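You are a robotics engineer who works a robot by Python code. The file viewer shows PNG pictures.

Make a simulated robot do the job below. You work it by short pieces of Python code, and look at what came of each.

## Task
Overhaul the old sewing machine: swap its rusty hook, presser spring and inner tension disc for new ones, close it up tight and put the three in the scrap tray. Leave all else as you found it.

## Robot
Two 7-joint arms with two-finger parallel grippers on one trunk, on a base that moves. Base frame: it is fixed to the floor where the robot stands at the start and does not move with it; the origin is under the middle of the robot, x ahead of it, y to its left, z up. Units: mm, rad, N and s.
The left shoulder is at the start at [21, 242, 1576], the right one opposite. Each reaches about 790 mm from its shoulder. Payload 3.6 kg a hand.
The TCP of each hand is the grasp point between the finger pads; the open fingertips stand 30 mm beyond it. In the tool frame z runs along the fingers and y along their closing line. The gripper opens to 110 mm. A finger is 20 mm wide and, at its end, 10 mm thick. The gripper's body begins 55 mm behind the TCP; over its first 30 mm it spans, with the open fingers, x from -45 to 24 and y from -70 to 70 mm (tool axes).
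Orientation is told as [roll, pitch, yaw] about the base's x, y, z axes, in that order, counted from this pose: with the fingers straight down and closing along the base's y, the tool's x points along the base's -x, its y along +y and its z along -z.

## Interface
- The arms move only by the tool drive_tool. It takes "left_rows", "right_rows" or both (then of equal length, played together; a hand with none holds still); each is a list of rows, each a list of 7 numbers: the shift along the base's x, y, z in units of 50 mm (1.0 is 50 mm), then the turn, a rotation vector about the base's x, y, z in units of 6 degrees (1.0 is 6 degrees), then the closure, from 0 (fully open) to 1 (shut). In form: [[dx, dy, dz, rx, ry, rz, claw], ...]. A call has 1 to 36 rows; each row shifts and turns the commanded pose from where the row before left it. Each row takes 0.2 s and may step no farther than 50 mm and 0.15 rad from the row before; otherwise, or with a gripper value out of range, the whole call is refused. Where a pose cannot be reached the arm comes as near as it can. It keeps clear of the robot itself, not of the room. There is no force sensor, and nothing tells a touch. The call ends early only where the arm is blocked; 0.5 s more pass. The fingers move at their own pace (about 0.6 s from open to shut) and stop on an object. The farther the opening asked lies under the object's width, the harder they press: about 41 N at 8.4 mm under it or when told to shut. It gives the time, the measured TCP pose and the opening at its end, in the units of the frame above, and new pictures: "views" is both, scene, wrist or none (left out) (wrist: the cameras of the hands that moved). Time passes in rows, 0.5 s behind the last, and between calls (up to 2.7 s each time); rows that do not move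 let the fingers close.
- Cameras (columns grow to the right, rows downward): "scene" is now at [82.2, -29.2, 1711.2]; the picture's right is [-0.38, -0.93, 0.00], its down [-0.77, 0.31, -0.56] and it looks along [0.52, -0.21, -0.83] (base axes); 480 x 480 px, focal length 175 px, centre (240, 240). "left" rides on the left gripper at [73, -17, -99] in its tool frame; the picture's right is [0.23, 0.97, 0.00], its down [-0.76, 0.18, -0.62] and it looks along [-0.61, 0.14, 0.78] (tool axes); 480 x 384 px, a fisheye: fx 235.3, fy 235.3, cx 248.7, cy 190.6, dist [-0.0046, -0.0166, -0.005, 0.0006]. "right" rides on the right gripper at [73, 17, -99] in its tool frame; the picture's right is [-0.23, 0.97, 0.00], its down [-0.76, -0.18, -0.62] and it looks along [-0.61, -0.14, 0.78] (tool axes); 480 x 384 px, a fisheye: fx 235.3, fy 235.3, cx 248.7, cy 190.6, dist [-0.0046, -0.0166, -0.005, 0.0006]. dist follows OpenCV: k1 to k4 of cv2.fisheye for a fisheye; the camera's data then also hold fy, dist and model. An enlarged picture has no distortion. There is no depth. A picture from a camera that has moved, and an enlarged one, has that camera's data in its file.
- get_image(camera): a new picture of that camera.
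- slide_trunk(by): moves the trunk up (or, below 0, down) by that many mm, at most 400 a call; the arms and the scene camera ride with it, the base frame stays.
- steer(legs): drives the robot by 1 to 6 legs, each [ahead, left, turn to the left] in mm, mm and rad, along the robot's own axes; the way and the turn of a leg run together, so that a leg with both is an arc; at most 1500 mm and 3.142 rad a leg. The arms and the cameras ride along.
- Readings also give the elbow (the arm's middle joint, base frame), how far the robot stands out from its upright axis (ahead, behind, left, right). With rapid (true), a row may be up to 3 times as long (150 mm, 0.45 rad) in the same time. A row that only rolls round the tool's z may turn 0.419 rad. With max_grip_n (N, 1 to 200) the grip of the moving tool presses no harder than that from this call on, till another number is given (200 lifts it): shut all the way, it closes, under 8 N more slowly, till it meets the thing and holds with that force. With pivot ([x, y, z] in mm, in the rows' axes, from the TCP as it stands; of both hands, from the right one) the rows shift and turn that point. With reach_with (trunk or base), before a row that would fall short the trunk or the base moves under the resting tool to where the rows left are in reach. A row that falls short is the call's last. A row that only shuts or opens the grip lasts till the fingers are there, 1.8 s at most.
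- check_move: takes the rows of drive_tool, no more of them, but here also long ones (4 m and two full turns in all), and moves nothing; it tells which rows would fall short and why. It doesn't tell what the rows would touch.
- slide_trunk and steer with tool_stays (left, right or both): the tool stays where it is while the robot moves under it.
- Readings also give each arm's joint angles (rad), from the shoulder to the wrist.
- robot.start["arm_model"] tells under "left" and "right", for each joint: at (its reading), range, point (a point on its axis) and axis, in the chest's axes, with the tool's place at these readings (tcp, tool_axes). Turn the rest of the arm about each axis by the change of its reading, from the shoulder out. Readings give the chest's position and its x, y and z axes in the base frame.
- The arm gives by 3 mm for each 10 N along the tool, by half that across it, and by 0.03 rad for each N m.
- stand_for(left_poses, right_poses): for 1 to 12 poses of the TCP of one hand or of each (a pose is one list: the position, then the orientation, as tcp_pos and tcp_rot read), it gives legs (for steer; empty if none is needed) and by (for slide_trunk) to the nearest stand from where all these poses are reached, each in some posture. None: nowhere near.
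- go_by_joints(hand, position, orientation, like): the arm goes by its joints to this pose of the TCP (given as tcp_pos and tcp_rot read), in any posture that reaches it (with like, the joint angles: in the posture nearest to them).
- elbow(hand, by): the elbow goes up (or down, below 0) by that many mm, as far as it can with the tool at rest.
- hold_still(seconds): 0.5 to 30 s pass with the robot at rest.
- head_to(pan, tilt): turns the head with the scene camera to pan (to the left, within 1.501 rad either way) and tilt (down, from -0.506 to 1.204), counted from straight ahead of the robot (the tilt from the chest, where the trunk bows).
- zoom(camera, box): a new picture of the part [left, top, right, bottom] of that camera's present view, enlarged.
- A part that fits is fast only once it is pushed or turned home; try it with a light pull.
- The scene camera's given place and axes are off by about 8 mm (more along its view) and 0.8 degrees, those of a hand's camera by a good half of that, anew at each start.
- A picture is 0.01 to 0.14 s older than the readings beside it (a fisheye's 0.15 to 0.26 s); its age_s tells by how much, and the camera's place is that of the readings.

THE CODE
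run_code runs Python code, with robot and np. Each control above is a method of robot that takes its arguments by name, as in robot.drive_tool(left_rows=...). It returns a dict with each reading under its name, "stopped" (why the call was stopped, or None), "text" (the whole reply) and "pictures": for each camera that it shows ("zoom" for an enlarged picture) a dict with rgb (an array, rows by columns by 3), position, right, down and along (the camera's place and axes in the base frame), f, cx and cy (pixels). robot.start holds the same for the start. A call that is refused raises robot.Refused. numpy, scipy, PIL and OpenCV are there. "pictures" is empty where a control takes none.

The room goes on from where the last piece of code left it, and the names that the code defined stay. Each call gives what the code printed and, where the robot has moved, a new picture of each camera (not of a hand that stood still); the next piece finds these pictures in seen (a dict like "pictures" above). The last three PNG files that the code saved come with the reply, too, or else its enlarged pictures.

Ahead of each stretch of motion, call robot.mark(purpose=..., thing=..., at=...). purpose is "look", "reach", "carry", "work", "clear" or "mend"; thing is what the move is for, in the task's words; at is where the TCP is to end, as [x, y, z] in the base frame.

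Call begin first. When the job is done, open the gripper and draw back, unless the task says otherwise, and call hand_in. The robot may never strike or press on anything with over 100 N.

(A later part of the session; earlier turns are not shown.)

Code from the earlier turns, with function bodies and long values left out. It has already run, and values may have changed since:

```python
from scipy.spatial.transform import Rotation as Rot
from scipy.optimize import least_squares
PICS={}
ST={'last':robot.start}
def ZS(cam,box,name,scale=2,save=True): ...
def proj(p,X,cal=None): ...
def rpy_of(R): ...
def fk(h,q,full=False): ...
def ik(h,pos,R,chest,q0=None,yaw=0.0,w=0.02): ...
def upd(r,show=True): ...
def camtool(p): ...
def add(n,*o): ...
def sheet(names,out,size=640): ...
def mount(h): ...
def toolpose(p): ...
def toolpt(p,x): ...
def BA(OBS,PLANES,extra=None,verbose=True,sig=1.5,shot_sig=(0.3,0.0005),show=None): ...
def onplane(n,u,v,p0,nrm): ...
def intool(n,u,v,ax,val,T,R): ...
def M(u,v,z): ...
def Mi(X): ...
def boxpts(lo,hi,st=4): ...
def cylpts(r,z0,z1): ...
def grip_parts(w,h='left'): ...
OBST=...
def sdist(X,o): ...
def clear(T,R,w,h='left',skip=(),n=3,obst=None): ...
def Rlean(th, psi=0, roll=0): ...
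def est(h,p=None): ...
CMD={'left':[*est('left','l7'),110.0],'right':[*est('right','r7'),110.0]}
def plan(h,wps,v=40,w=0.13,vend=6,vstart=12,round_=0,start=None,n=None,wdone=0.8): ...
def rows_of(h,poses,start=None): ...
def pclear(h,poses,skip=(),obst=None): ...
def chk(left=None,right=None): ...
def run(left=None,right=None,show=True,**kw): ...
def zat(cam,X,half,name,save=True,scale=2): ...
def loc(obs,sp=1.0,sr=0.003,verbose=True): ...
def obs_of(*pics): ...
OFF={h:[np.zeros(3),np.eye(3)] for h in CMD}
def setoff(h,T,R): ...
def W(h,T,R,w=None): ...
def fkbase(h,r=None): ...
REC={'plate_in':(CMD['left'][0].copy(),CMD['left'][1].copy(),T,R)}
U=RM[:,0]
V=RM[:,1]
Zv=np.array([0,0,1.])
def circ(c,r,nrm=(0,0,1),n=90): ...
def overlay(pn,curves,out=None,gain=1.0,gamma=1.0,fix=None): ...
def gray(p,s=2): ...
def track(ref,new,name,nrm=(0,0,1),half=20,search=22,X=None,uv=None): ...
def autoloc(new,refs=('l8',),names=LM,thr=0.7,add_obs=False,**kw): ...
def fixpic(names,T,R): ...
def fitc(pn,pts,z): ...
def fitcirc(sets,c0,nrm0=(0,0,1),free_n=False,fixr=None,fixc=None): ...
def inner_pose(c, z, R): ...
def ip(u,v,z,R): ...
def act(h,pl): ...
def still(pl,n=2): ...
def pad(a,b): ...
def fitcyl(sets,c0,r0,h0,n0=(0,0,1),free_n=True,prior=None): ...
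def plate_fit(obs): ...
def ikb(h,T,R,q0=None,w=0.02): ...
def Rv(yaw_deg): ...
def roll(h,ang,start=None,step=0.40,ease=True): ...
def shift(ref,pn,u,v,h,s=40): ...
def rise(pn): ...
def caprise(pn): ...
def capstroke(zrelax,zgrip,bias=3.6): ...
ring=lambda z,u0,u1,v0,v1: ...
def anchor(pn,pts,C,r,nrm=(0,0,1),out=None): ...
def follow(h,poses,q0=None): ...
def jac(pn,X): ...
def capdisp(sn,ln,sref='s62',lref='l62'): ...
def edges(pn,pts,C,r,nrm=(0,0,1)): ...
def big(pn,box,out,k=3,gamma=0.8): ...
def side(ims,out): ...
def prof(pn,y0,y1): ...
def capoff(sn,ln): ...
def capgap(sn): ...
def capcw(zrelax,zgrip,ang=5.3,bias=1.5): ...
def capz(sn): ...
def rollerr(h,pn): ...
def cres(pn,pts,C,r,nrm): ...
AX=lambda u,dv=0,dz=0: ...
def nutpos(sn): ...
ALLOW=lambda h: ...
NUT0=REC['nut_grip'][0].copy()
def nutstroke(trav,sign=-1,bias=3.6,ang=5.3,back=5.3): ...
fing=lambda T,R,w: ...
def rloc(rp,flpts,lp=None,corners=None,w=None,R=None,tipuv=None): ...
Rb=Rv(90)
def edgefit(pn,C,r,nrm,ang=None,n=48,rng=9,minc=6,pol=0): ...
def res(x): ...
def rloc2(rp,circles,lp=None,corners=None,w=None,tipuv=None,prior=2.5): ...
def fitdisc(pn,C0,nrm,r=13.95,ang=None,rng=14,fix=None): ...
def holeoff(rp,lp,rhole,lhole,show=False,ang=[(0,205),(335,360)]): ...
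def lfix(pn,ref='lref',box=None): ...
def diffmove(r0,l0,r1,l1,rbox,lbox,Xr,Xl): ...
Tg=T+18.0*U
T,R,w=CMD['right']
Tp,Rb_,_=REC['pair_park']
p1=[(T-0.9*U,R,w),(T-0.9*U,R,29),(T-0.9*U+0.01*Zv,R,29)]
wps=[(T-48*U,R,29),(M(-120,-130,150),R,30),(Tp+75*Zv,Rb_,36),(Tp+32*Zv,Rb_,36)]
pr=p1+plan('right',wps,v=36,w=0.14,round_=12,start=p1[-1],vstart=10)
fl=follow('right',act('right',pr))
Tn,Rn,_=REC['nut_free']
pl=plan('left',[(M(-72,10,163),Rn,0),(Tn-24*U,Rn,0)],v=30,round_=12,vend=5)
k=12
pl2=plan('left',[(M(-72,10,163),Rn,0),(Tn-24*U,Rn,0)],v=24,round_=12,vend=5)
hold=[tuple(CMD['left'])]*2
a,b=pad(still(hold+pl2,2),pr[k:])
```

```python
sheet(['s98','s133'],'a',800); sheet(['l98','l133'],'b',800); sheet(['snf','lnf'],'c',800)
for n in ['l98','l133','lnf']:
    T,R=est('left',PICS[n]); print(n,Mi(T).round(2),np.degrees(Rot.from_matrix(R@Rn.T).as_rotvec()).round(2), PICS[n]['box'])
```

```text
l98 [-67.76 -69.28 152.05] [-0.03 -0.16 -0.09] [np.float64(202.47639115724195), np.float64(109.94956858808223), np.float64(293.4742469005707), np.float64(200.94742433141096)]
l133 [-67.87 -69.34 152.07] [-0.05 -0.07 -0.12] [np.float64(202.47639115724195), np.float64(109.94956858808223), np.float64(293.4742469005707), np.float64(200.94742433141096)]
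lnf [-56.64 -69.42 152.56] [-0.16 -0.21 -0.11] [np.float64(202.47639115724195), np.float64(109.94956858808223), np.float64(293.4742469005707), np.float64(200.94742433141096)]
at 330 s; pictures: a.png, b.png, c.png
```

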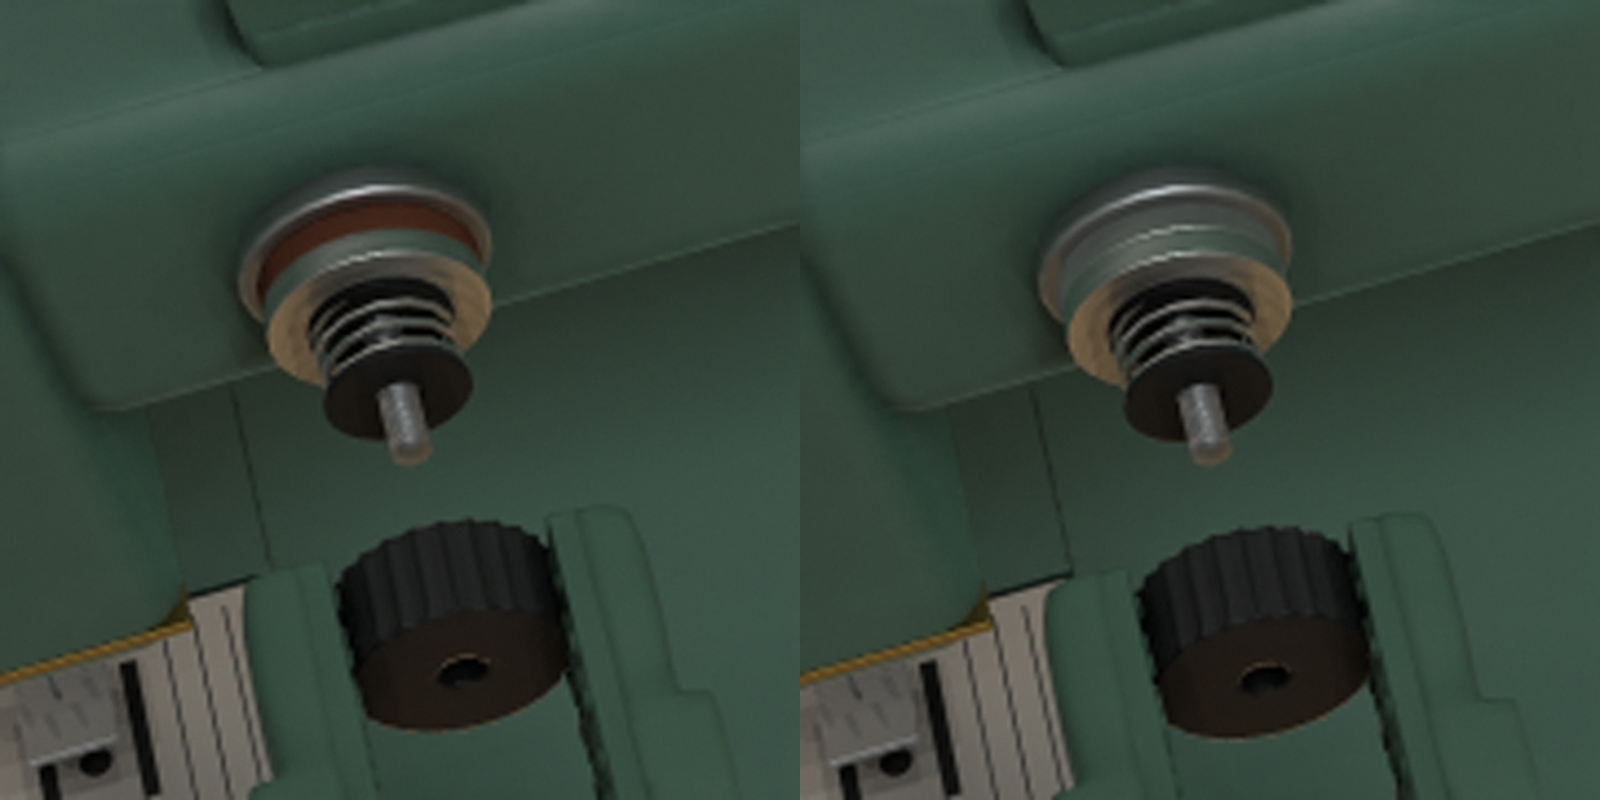

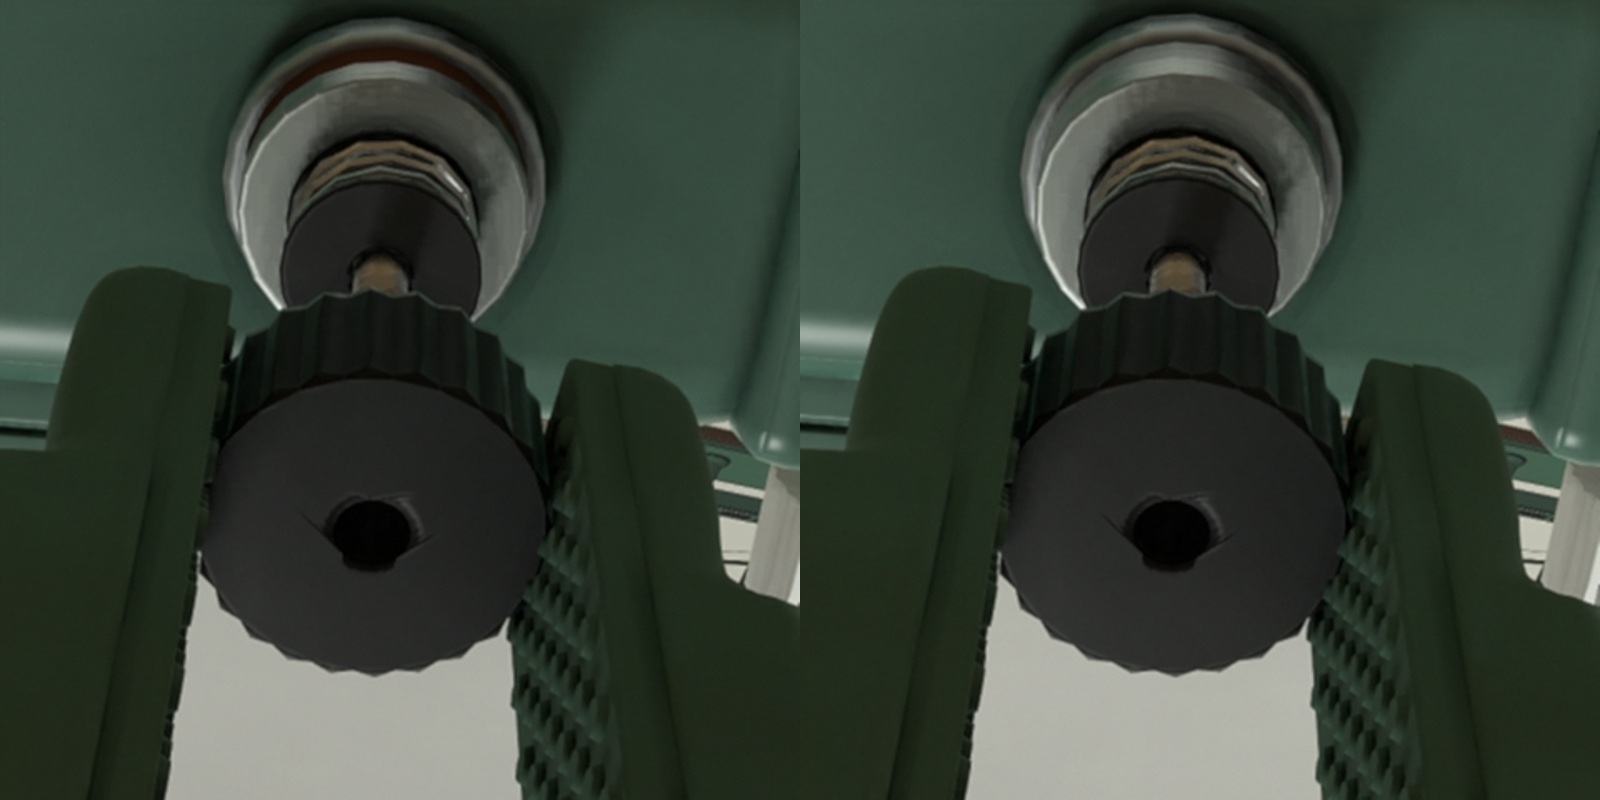

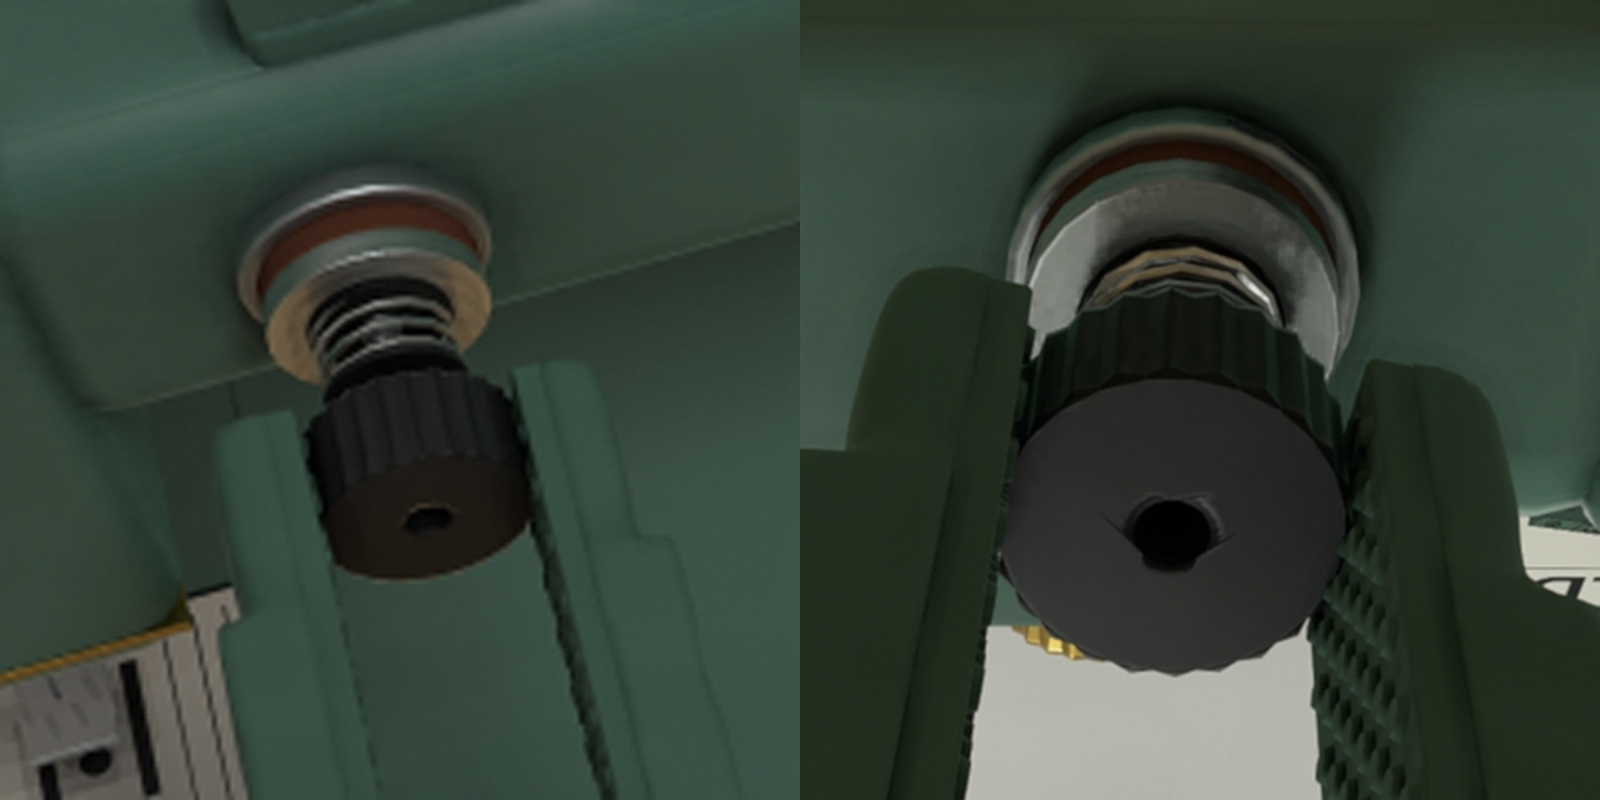

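```python
def nutoff(sn,ln,ref=('snf','lnf'),uref=-28.7,spx=(513,622),guess=None):
    # displacement of the hand from the reference pose, from the nut's hole in the scene and the flange in the hand camera
    a,sa=shift(ref[0],sn,spx[0],spx[1],60,s=120); b,sb=shift(ref[0],sn,450,235,40,s=20)
    ds=a-b
    X0=AX(uref)
    # flange rim in the hand camera: fit its centre
    out=[]
    for n in (ref[1],ln):
        p=PICS[n]
        out.append(p)
    return ds,sa,sb
print(nutoff('s133','l133'), nutoff('s98','l98'))
X0=AX(-28.7); 
print(proj('snf',X0), jac('snf',X0))
for d in (22,23,24): print(d, proj('snf',X0-d*U)-proj('snf',X0))
print(shift('l98','l133',460,60,50,s=30), shift('l98','l133',300,200,50,s=30), shift('l98','l133',630,200,50,s=30), jac('l98',AX(11)))
```

```text
(array([ 41.74, 190.36]), 0.9600397944450378, 0.7429303526878357) (array([ 37.82, 181.6 ]), 0.9320336580276489, 0.9924178123474121)
[513.97 621.42] [[-1.9  -9.67 -2.08]
 [-7.88  2.75 -5.1 ]]
22 [ 42.65 176.92]
23 [ 44.63 185.14]
24 [ 46.62 193.37]
(array([-2.47, -6.1 ]), 0.713787853717804) (array([-3.77, -2.67]), 0.927289605140686) (array([-3.92, -7.43]), 0.9719793200492859) [[ 0.17 12.12 -0.87]
 [-4.97  0.93 11.51]]
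at 330 s; pictures: none, as the robot has not moved
```

```python
def rimc(pn,C0,r,ang):
    C=np.array(C0,float)
    for rg in (22,9,5):
        pts=edgefit(pn,C,r,U,ang=ang,n=96,rng=rg)
        s=least_squares(lambda x:cres(pn,pts,C+x[0]*V+x[1]*Zv,r,U),np.full(2,0.01),diff_step=1e-2,loss='soft_l1',f_scale=1.5); C=C+s.x[0]*V+s.x[1]*Zv
    return C,len(pts),np.sqrt(np.mean(s.fun**2)).round(2)
for n in ('lnf','l98','l133','l93','l94'):
    p=PICS[n]
    # camera pose from the same hand mount: express in the tool frame
    C,k,e=rimc(n,AX(2.8),13.95,[(10,170)])
    print(n,Mi(C).round(2),k,e,'tcp',Mi(p['left_tcp_pos']).round(2),'cam',Mi(np.array(p['position'])).round(2))
```

```text
lnf [  2.8  -69.88 153.58] 35 1.93 tcp [-44.66 -70.03 151.82] cam [-143.79  -75.96   77.42]
l98 [  2.8  -69.83 152.3 ] 37 1.3 tcp [-66.01 -69.69 150.92] cam [-166.14  -75.47   76.52]
l133 [  2.8  -70.28 151.94] 37 1.3 tcp [-68.16 -68.69 152.52] cam [-166.54  -75.59   76.82]
l93 [  2.8  -71.29 152.29] 30 2.42 tcp [-36.77 -67.73 154.42] cam [-136.37 -134.57  118.52]
l94 [  2.8  -71.05 152.05] 20 2.24 tcp [-36.46 -67.82 154.32] cam [-136.17 -134.56  118.42]
at 330 s; pictures: none, as the robot has not moved
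```

```python
def samecam(pn,ref):
    p=dict(PICS[pn]); 
    for k in ('position','right','down','along'): p[k]=PICS[ref][k]
    PICS[pn+'x']=p; return pn+'x'
def rimfit(pn,C0,r,ang,extra=None,free_u=True):
    C=np.array(C0,float)
    for rg in (14,7,4):
        pts=edgefit(pn,C,r,U,ang=ang,n=120,rng=rg)
        s=least_squares(lambda x:np.concatenate([cres(pn,pts,C+x[0]*V+x[1]*Zv+x[2]*U,r,U),extra(C+x[0]*V+x[1]*Zv+x[2]*U)]),np.full(3,0.01),diff_step=1e-2,loss='soft_l1',f_scale=1.5); C=C+s.x[0]*V+s.x[1]*Zv+s.x[2]*U
    return C,len(pts),np.sqrt(np.mean(s.fun**2)).round(2)
angs=[(0,75),(105,180)]
Cn,k,e=rimfit('lnf',AX(2.8,0,1.3),13.95,[(10,170)],extra=lambda C:[20*(Mi(C)[0]-2.8)]); print(Mi(Cn),k,e)
def handoff(sn,ln,d0):
    ds,_,_=nutoff(sn,ln); x=samecam(ln,'lnf')
    ex=lambda C:3*(proj('snf',X0-(C-Cn))-proj('snf',X0)-ds)
    C,k,e=rimfit(x,Cn+d0*U,13.95,[(10,170)],extra=ex); overlay(x,[circ(C,13.95,U,60)])
    return (Mi(Cn)-Mi(C)).round(2),k,e
print(handoff('s98','l98',22.5)); print(handoff('s133','l133',23.6)); overlay('lnf',[circ(Cn,13.95,U,60)])
```

```text
[  2.8  -69.96 153.6 ] 43 1.37
(array([-22.52,   0.23,   0.06]), 49, np.float64(2.04))
(array([-23.54,   0.45,   0.08]), 46, np.float64(1.07))
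at 330 s; pictures: l98x_o.png, l133x_o.png, lnf_o.png
```

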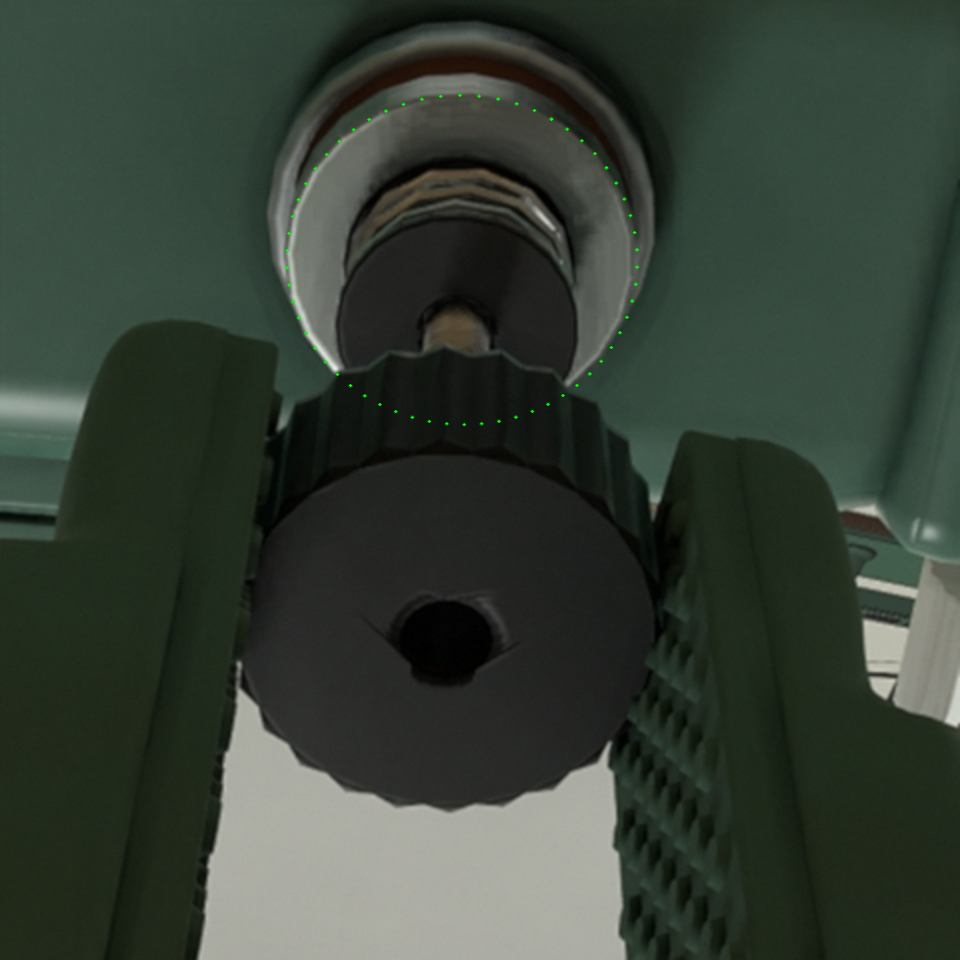

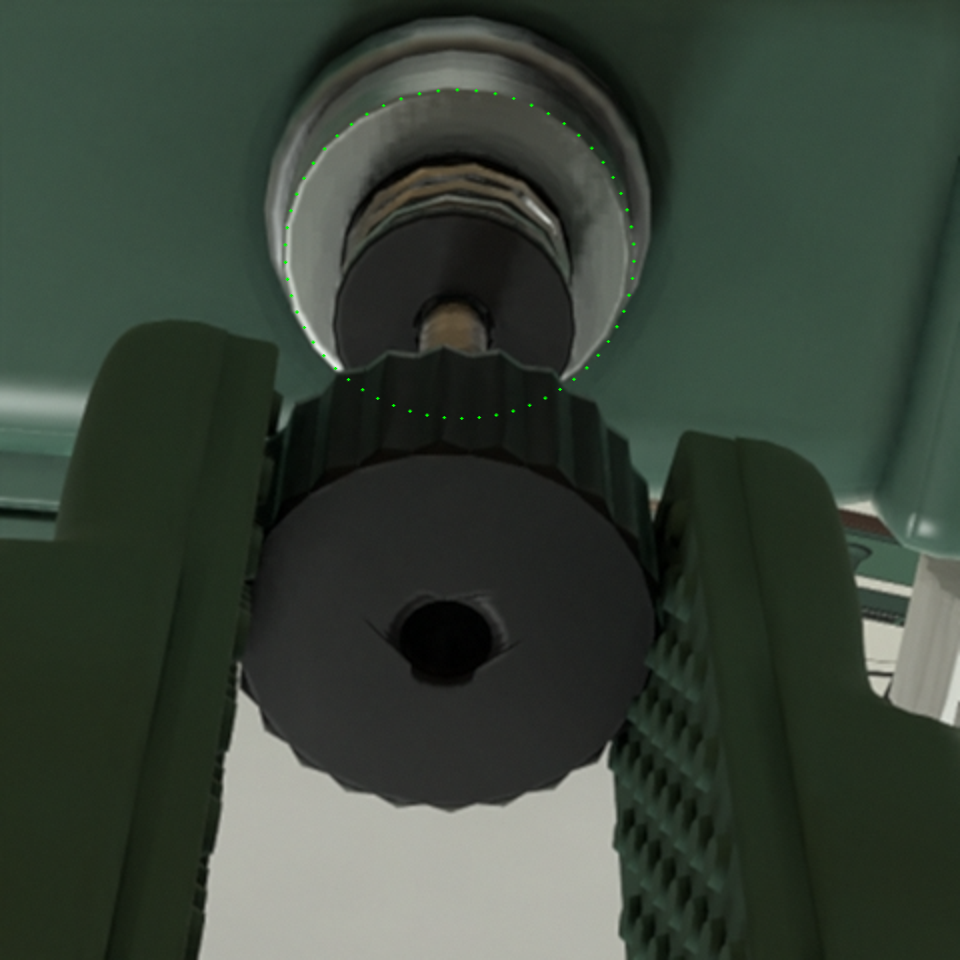

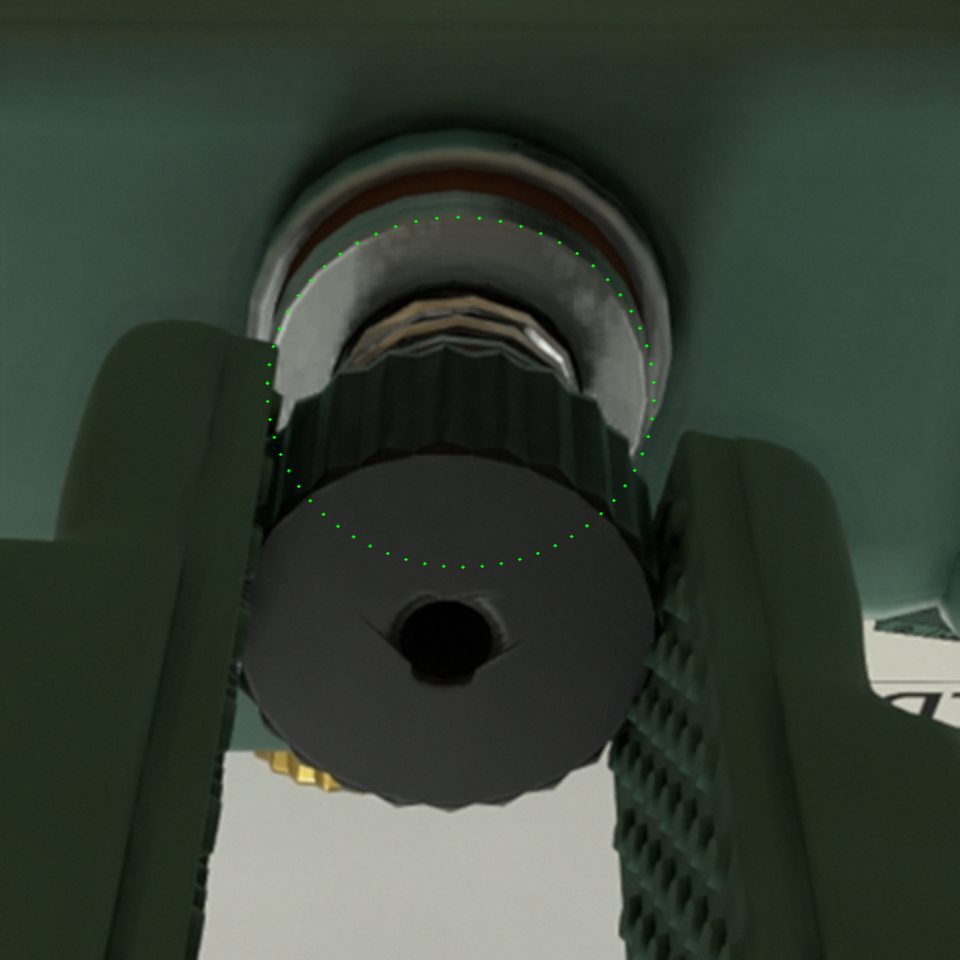

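```python
T,R,w=CMD['left']
Tg=NUT0-3.2*U+3.0*U-0.3*V
print(Mi(T),Mi(Tg))
robot.mark(purpose='carry',thing='tension nut',at=(NUT0-3.2*U).tolist())
pl=plan('left',[(T+10*U-0.35*V,R,0),(Tg,R,0)],v=4.5,vstart=8,vend=4)
print(len(pl))
r=run(left=still(pl,2))
ZS('scene',PICS['s92']['box'],'s134'); ZS('left',PICS['l93']['box'],'l134')
print(nutpos('s134'), ALLOW('left'))
```

```text
[-69.64 -69.74 151.45] [-38.84 -70.04 151.44]
7
left t 332.1 err [-3.12  1.7   2.28] rot [-0.11 -0.33  0.17] w 24.9 q [ 0.25  0.16 -1.17  1.57 -1.01 -1.28  1.87] elb [ 397.5  151.5 1019.5]
(3.14, [9.3, 23.6], 0.94) [6.283, -1.222]
at 332 s; pictures: scene, left, s134.png, l134.png
```

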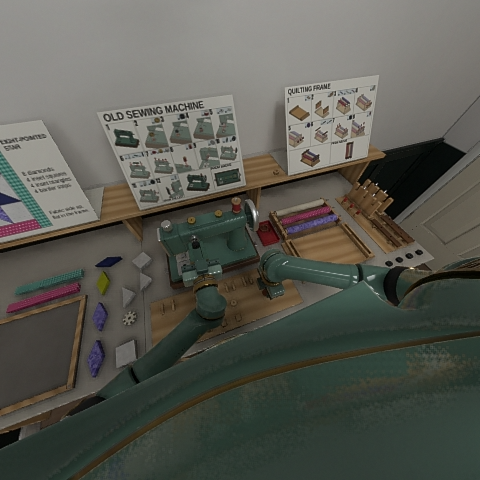

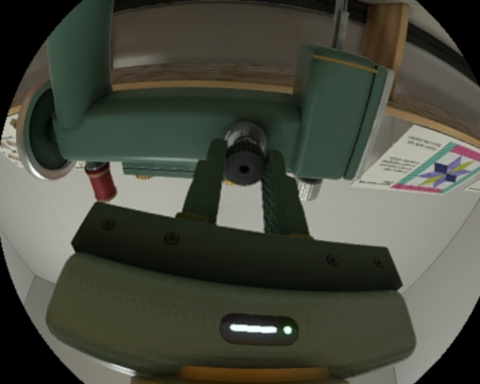

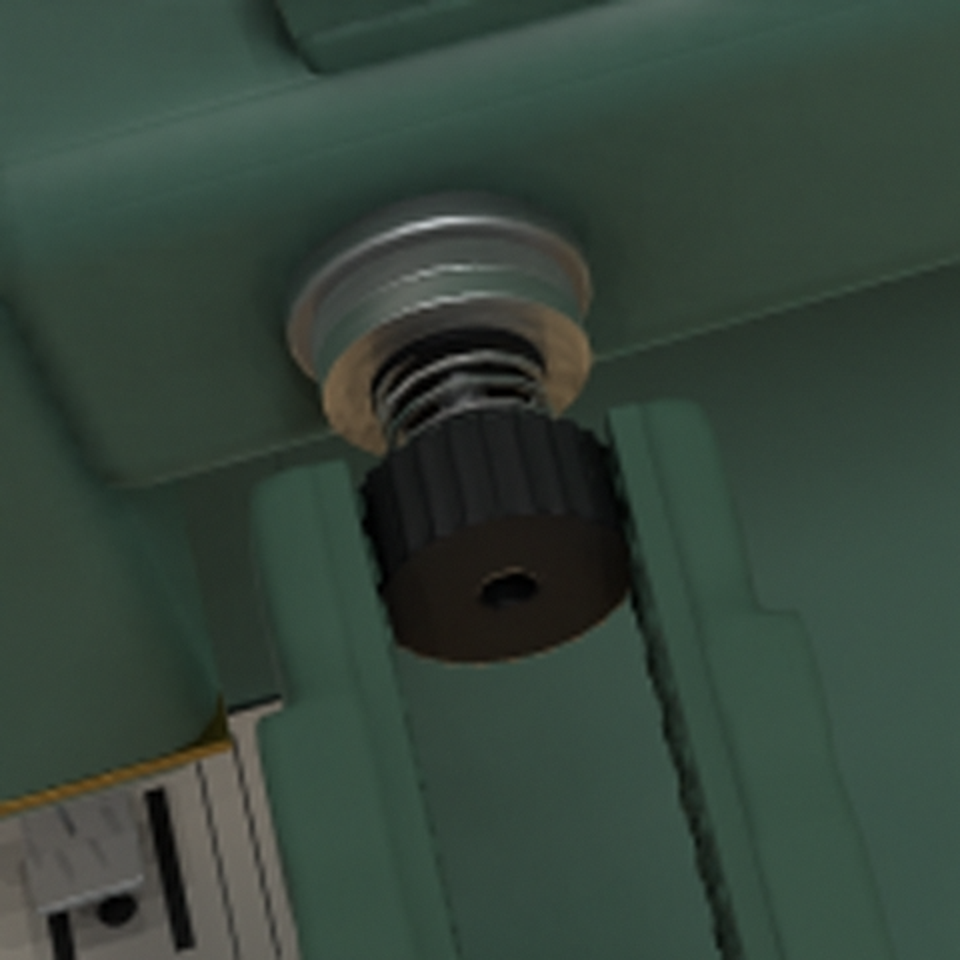

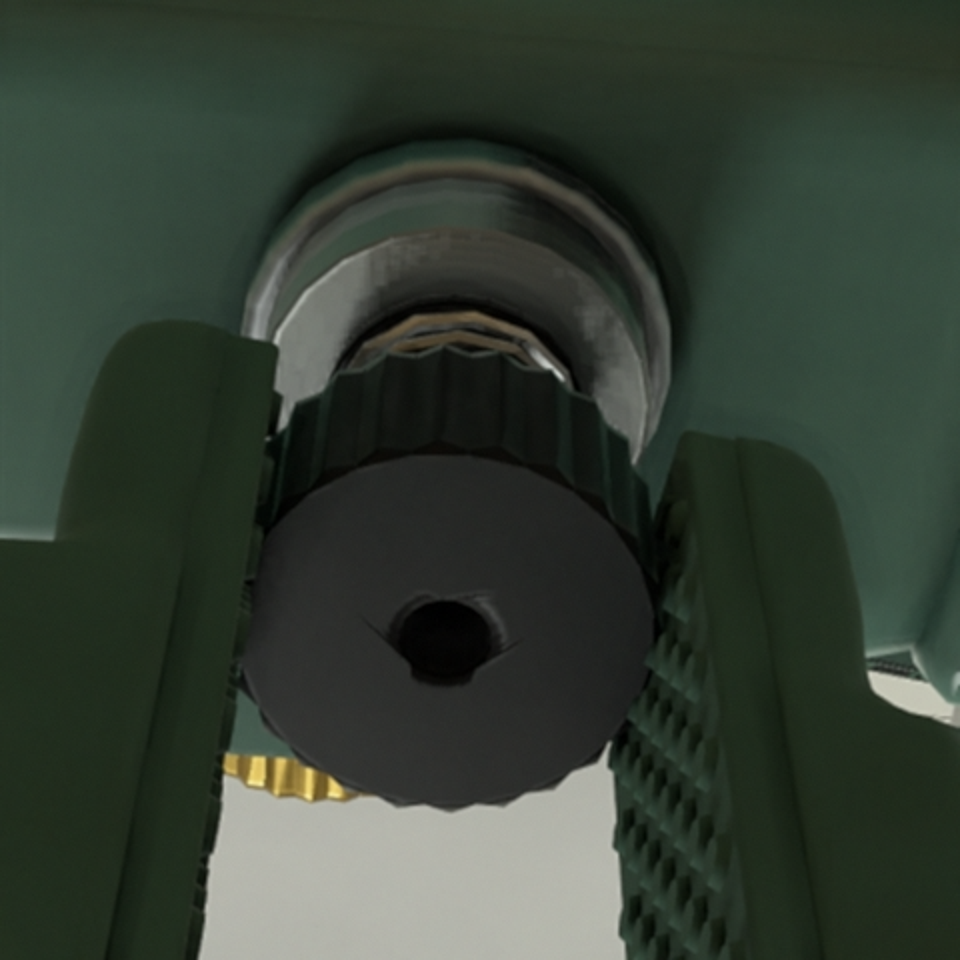

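```python
print([j['range'] for j in robot.start['arm_model']['left']['joints']] if 'joints' in robot.start['arm_model']['left'] else robot.start['arm_model']['left'])
Tg_,Rg_,_=REC['nut_grip']
print('angle nut_grip rel. to now',Rot.from_matrix(CMD['left'][1].T@Rg_).as_rotvec())
for a in (4.6,4.8,5.3):
    print(a,chk(left=roll('left',a,step=0.415)))
print(ST['last']['text'])
```

```text
{'at': [0.37856, -0.09233, -0.44995, 1.59087, 1.14441, -2.58815, 1.5413], 'range': [[-1.15192, 2.96706], [-0.40143, 2.56563], [-2.56563, 2.56563], [0.03491, 2.51327], [-2.86234, 2.86234], [-2.86234, 2.86234], [-3.00197, 3.00197]], 'point': [[19.5, 173.9, 0.2], [19.5, 241.9, 0.2], [54.0, 233.3, -86.4], [158.4, 200.5, -277.6], [244.7, 157.8, -268.5], [404.1, 73.4, -192.4], [404.2, 73.4, -247.4]], 'axis': [[0.0, -1.0, 0.0001], [0.9291, 0.0, 0.3699], [-0.3683, 0.0923, 0.9251], [-0.4348, -0.8966, -0.0836], [-0.8142, 0.4311, -0.3889], [-0.8663, -0.0259, 0.4989], [-0.0015, -0.0002, 1.0]], 'slides': [False, False, False, False, False, False, False], 'tcp': [404.4, 73.4, -382.4], 'tool_axes': [[-1.0, -0.0003, -0.0015], [-0.0003, 1.0, 0.0002], [0.0015, 0.0002, -1.0]]}
angle nut_grip rel. to now [ 0.   -0.   -0.98]
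4.6 every row is in reach
4.8 every row is in reach
5.3 every row is in reach
clock: 332.1
left_tcp_pos: [713.6, -112.7, 973.0]
left_tcp_rot: [1.61, -1.425, -1.661]
left_width: 24.9
left_joint angles: [0.246, 0.164, -1.168, 1.569, -1.014, -1.279, 1.868]
left_elbow: [397.5, 151.5, 1019.5]
right_tcp_pos: [559.3, -310.0, 826.6]
right_tcp_rot: [0.0, 0.0, 1.527]
right_width: 35.8
right_joint angles: [0.182, 0.67, -0.918, 1.941, 1.047, -1.766, -0.031]
right_elbow: [382.2, -529.9, 1070.7]
left joints allow a turn about the tool's z of: [6.283, -1.222]
trunk travel left (down, up): [-439.0, 324.0]
robot x, y, heading: [290.2, -115.0, 0.007]
stands out: [456.0, 328.0, 333.0, 492.0]
chest position: [307.6, -114.2, 1325.2]
chest axes: [[0.9987, 0.0046, -0.0511], [-0.0047, 1.0, -0.0001], [0.0511, 0.0004, 0.9987]]
head pan, tilt: [-0.387, 0.979]
at 332 s; pictures: scene
```

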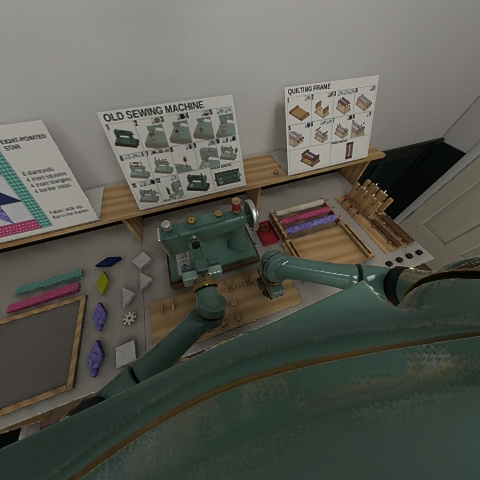

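```python
robot.mark(purpose='work',thing='tension nut',at=(NUT0-2.5*U).tolist())
pl=roll('left',5.2,step=0.415)
r=run(left=still(pl,1))
ZS('scene',PICS['s92']['box'],'s135'); ZS('left',PICS['l93']['box'],'l135')
print(nutpos('s135'), ALLOW('left'), rollerr('left','l135'))
```

```text
left t 335.5 err [-1.32  0.9   2.67] rot [-0.34  0.    0.31] w 24.9 q [ 0.96  0.12 -2.09  1.57  0.09 -2.17 -2.54] elb [ 565.3  145.9 1116.7]
(9.0, [-24.9, 80.1], 0.44) [1.047, -6.283] -0.28
at 335 s; pictures: scene, left, s135.png, l135.png
```

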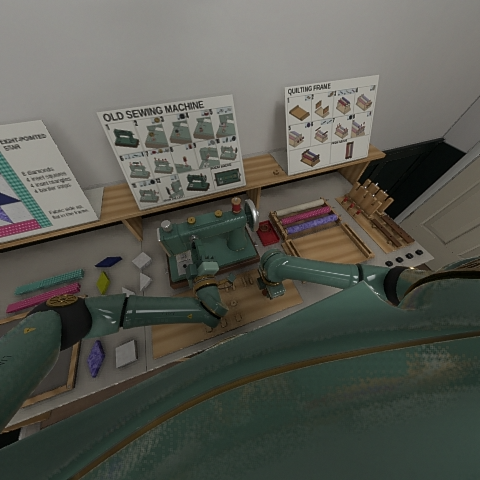

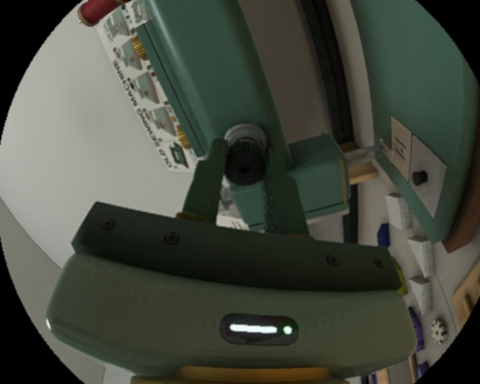

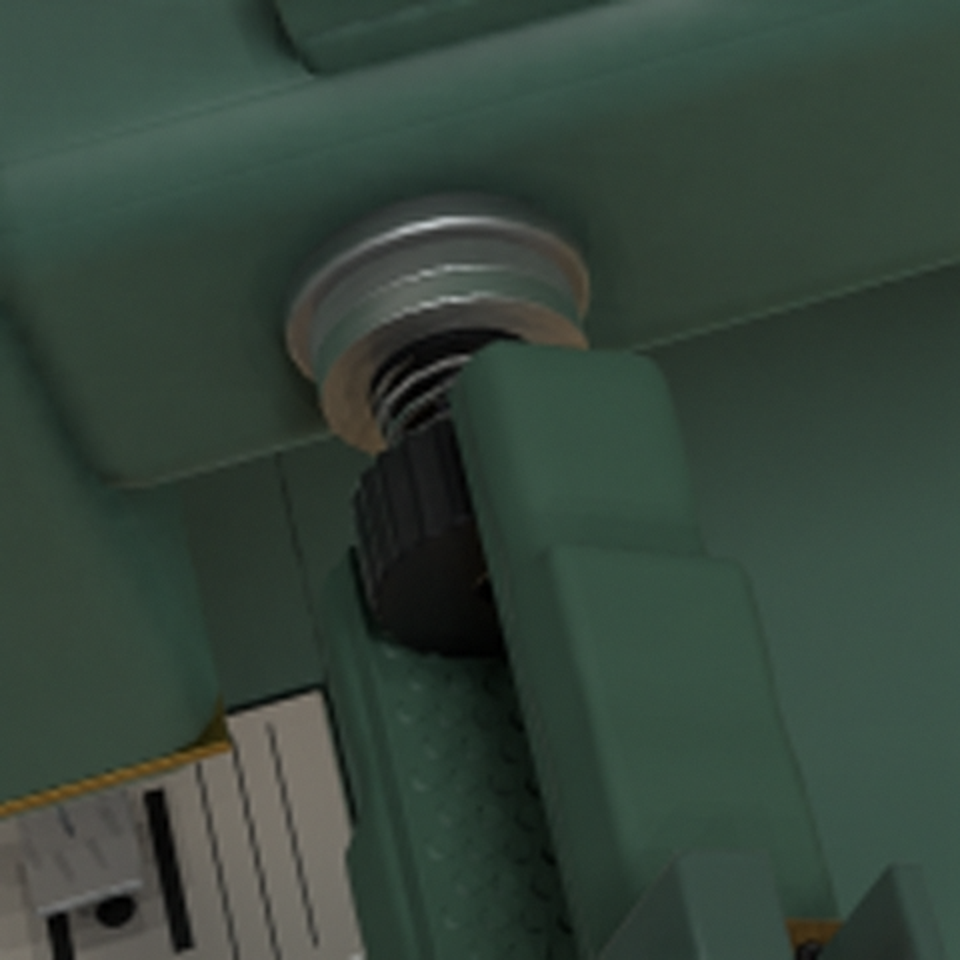

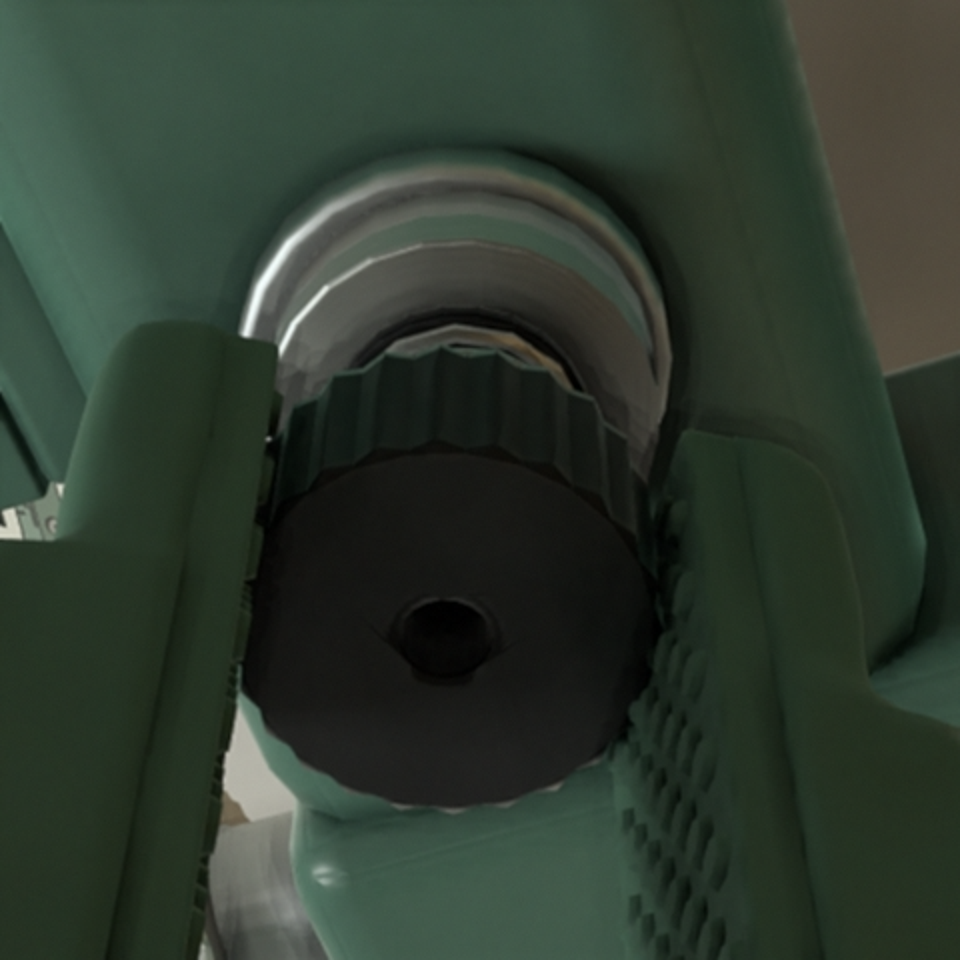

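```python
robot.mark(purpose='work',thing='tension nut',at=(NUT0-1.8*U).tolist())
nutstroke(2.5,sign=+1,bias=2.0,ang=5.3,back=5.2)
print(nutpos('sg')); PICS['s136g']=PICS['sg']; PICS['l136g']=PICS['lg']
ZS('scene',PICS['s92']['box'],'s136',save=False); ZS('left',PICS['l93']['box'],'l136',save=False)
sheet(['sg','s136'],'a',800); sheet(['lg','l136'],'b',800); print(rollerr('left','l136'),ALLOW('left'))
```

```text
t 343.6 grip q [ 0.24  0.16 -1.16  1.57 -1.01 -1.27  1.86] end [-0.9 -0.3  2. ] w 24.5 q [ 0.96  0.12 -2.09  1.57  0.1  -2.17 -2.63] [567.1, 140.9, 1121.7]
(2.48, [1.6, 20.1], 0.95)
-0.4 [0.873, -6.283]
at 344 s; pictures: scene, left, a.png, b.png
```

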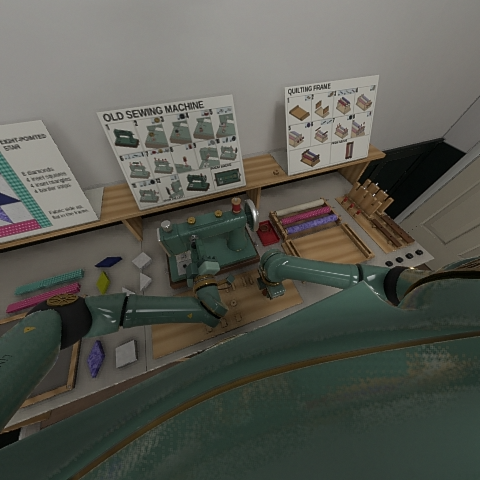

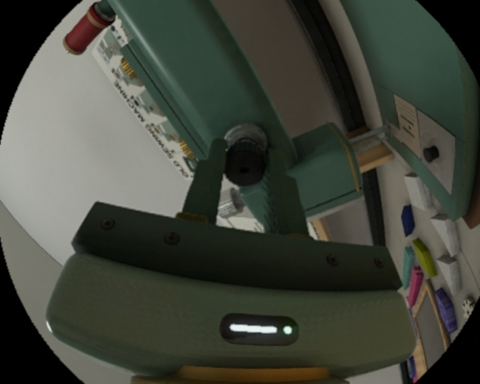

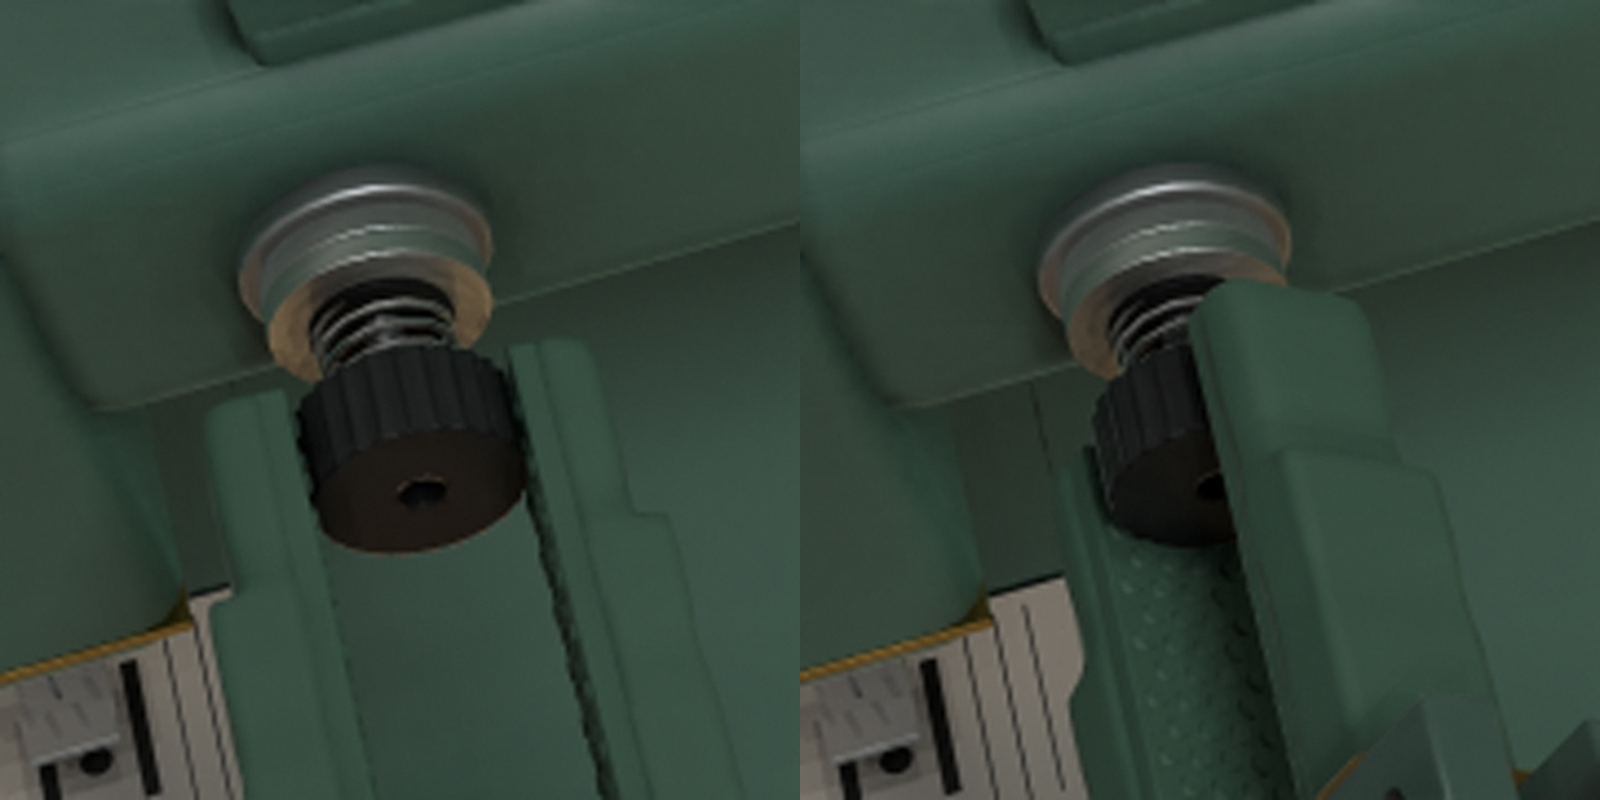

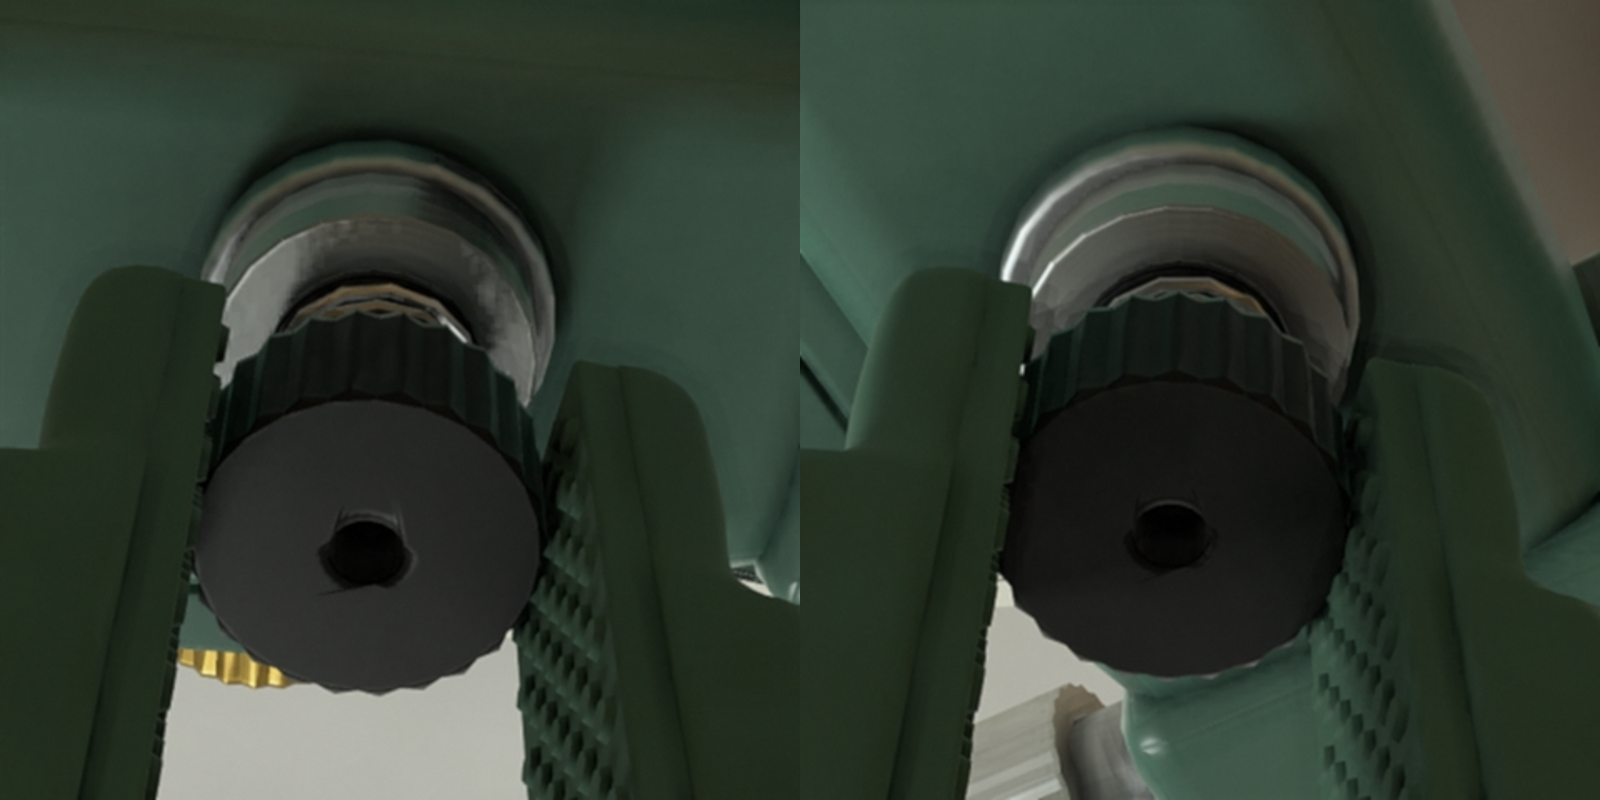

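```python
robot.mark(purpose='work',thing='tension nut',at=(NUT0-0.5*U).tolist())
for i,trav in enumerate((1.85,1.2)):
    nutstroke(trav,sign=+1,bias=1.2,ang=5.3,back=5.3)
    print(nutpos('sg')); PICS['s137g%d'%i]=PICS['sg']; PICS['l137g%d'%i]=PICS['lg']
    ZS('scene',PICS['s92']['box'],'s137%d'%i,save=False); ZS('left',PICS['l93']['box'],'l137%d'%i,save=False)
    print(rollerr('left','l137%d'%i),ALLOW('left'))
sheet(['sg','s1371'],'a',800); sheet(['lg','l1371'],'b',800); sheet(['l93','l94'],'c',800)
```

```text
t 351.7 grip q [ 0.23  0.16 -1.15  1.57 -1.03 -1.26  1.86] end [ 1. -0.  1.] w 25.5 q [ 0.97  0.12 -2.1   1.56  0.1  -2.17 -2.63] [566.1, 137.2, 1123.5]
(1.97, [10.0, 13.8], 0.92)
0.01 [0.873, -6.283]
t 359.7 grip q [ 0.24  0.16 -1.15  1.57 -1.03 -1.26  1.86] end [ 1.3 -1.5  2.1] w 24.7 q [ 0.95  0.12 -2.07  1.56  0.06 -2.14 -2.66] [563.5, 141.5, 1118.4]
(1.21, [2.1, 9.4], 0.95)
-0.35 [0.873, -6.283]
at 360 s; pictures: scene, a.png, b.png, c.png
```

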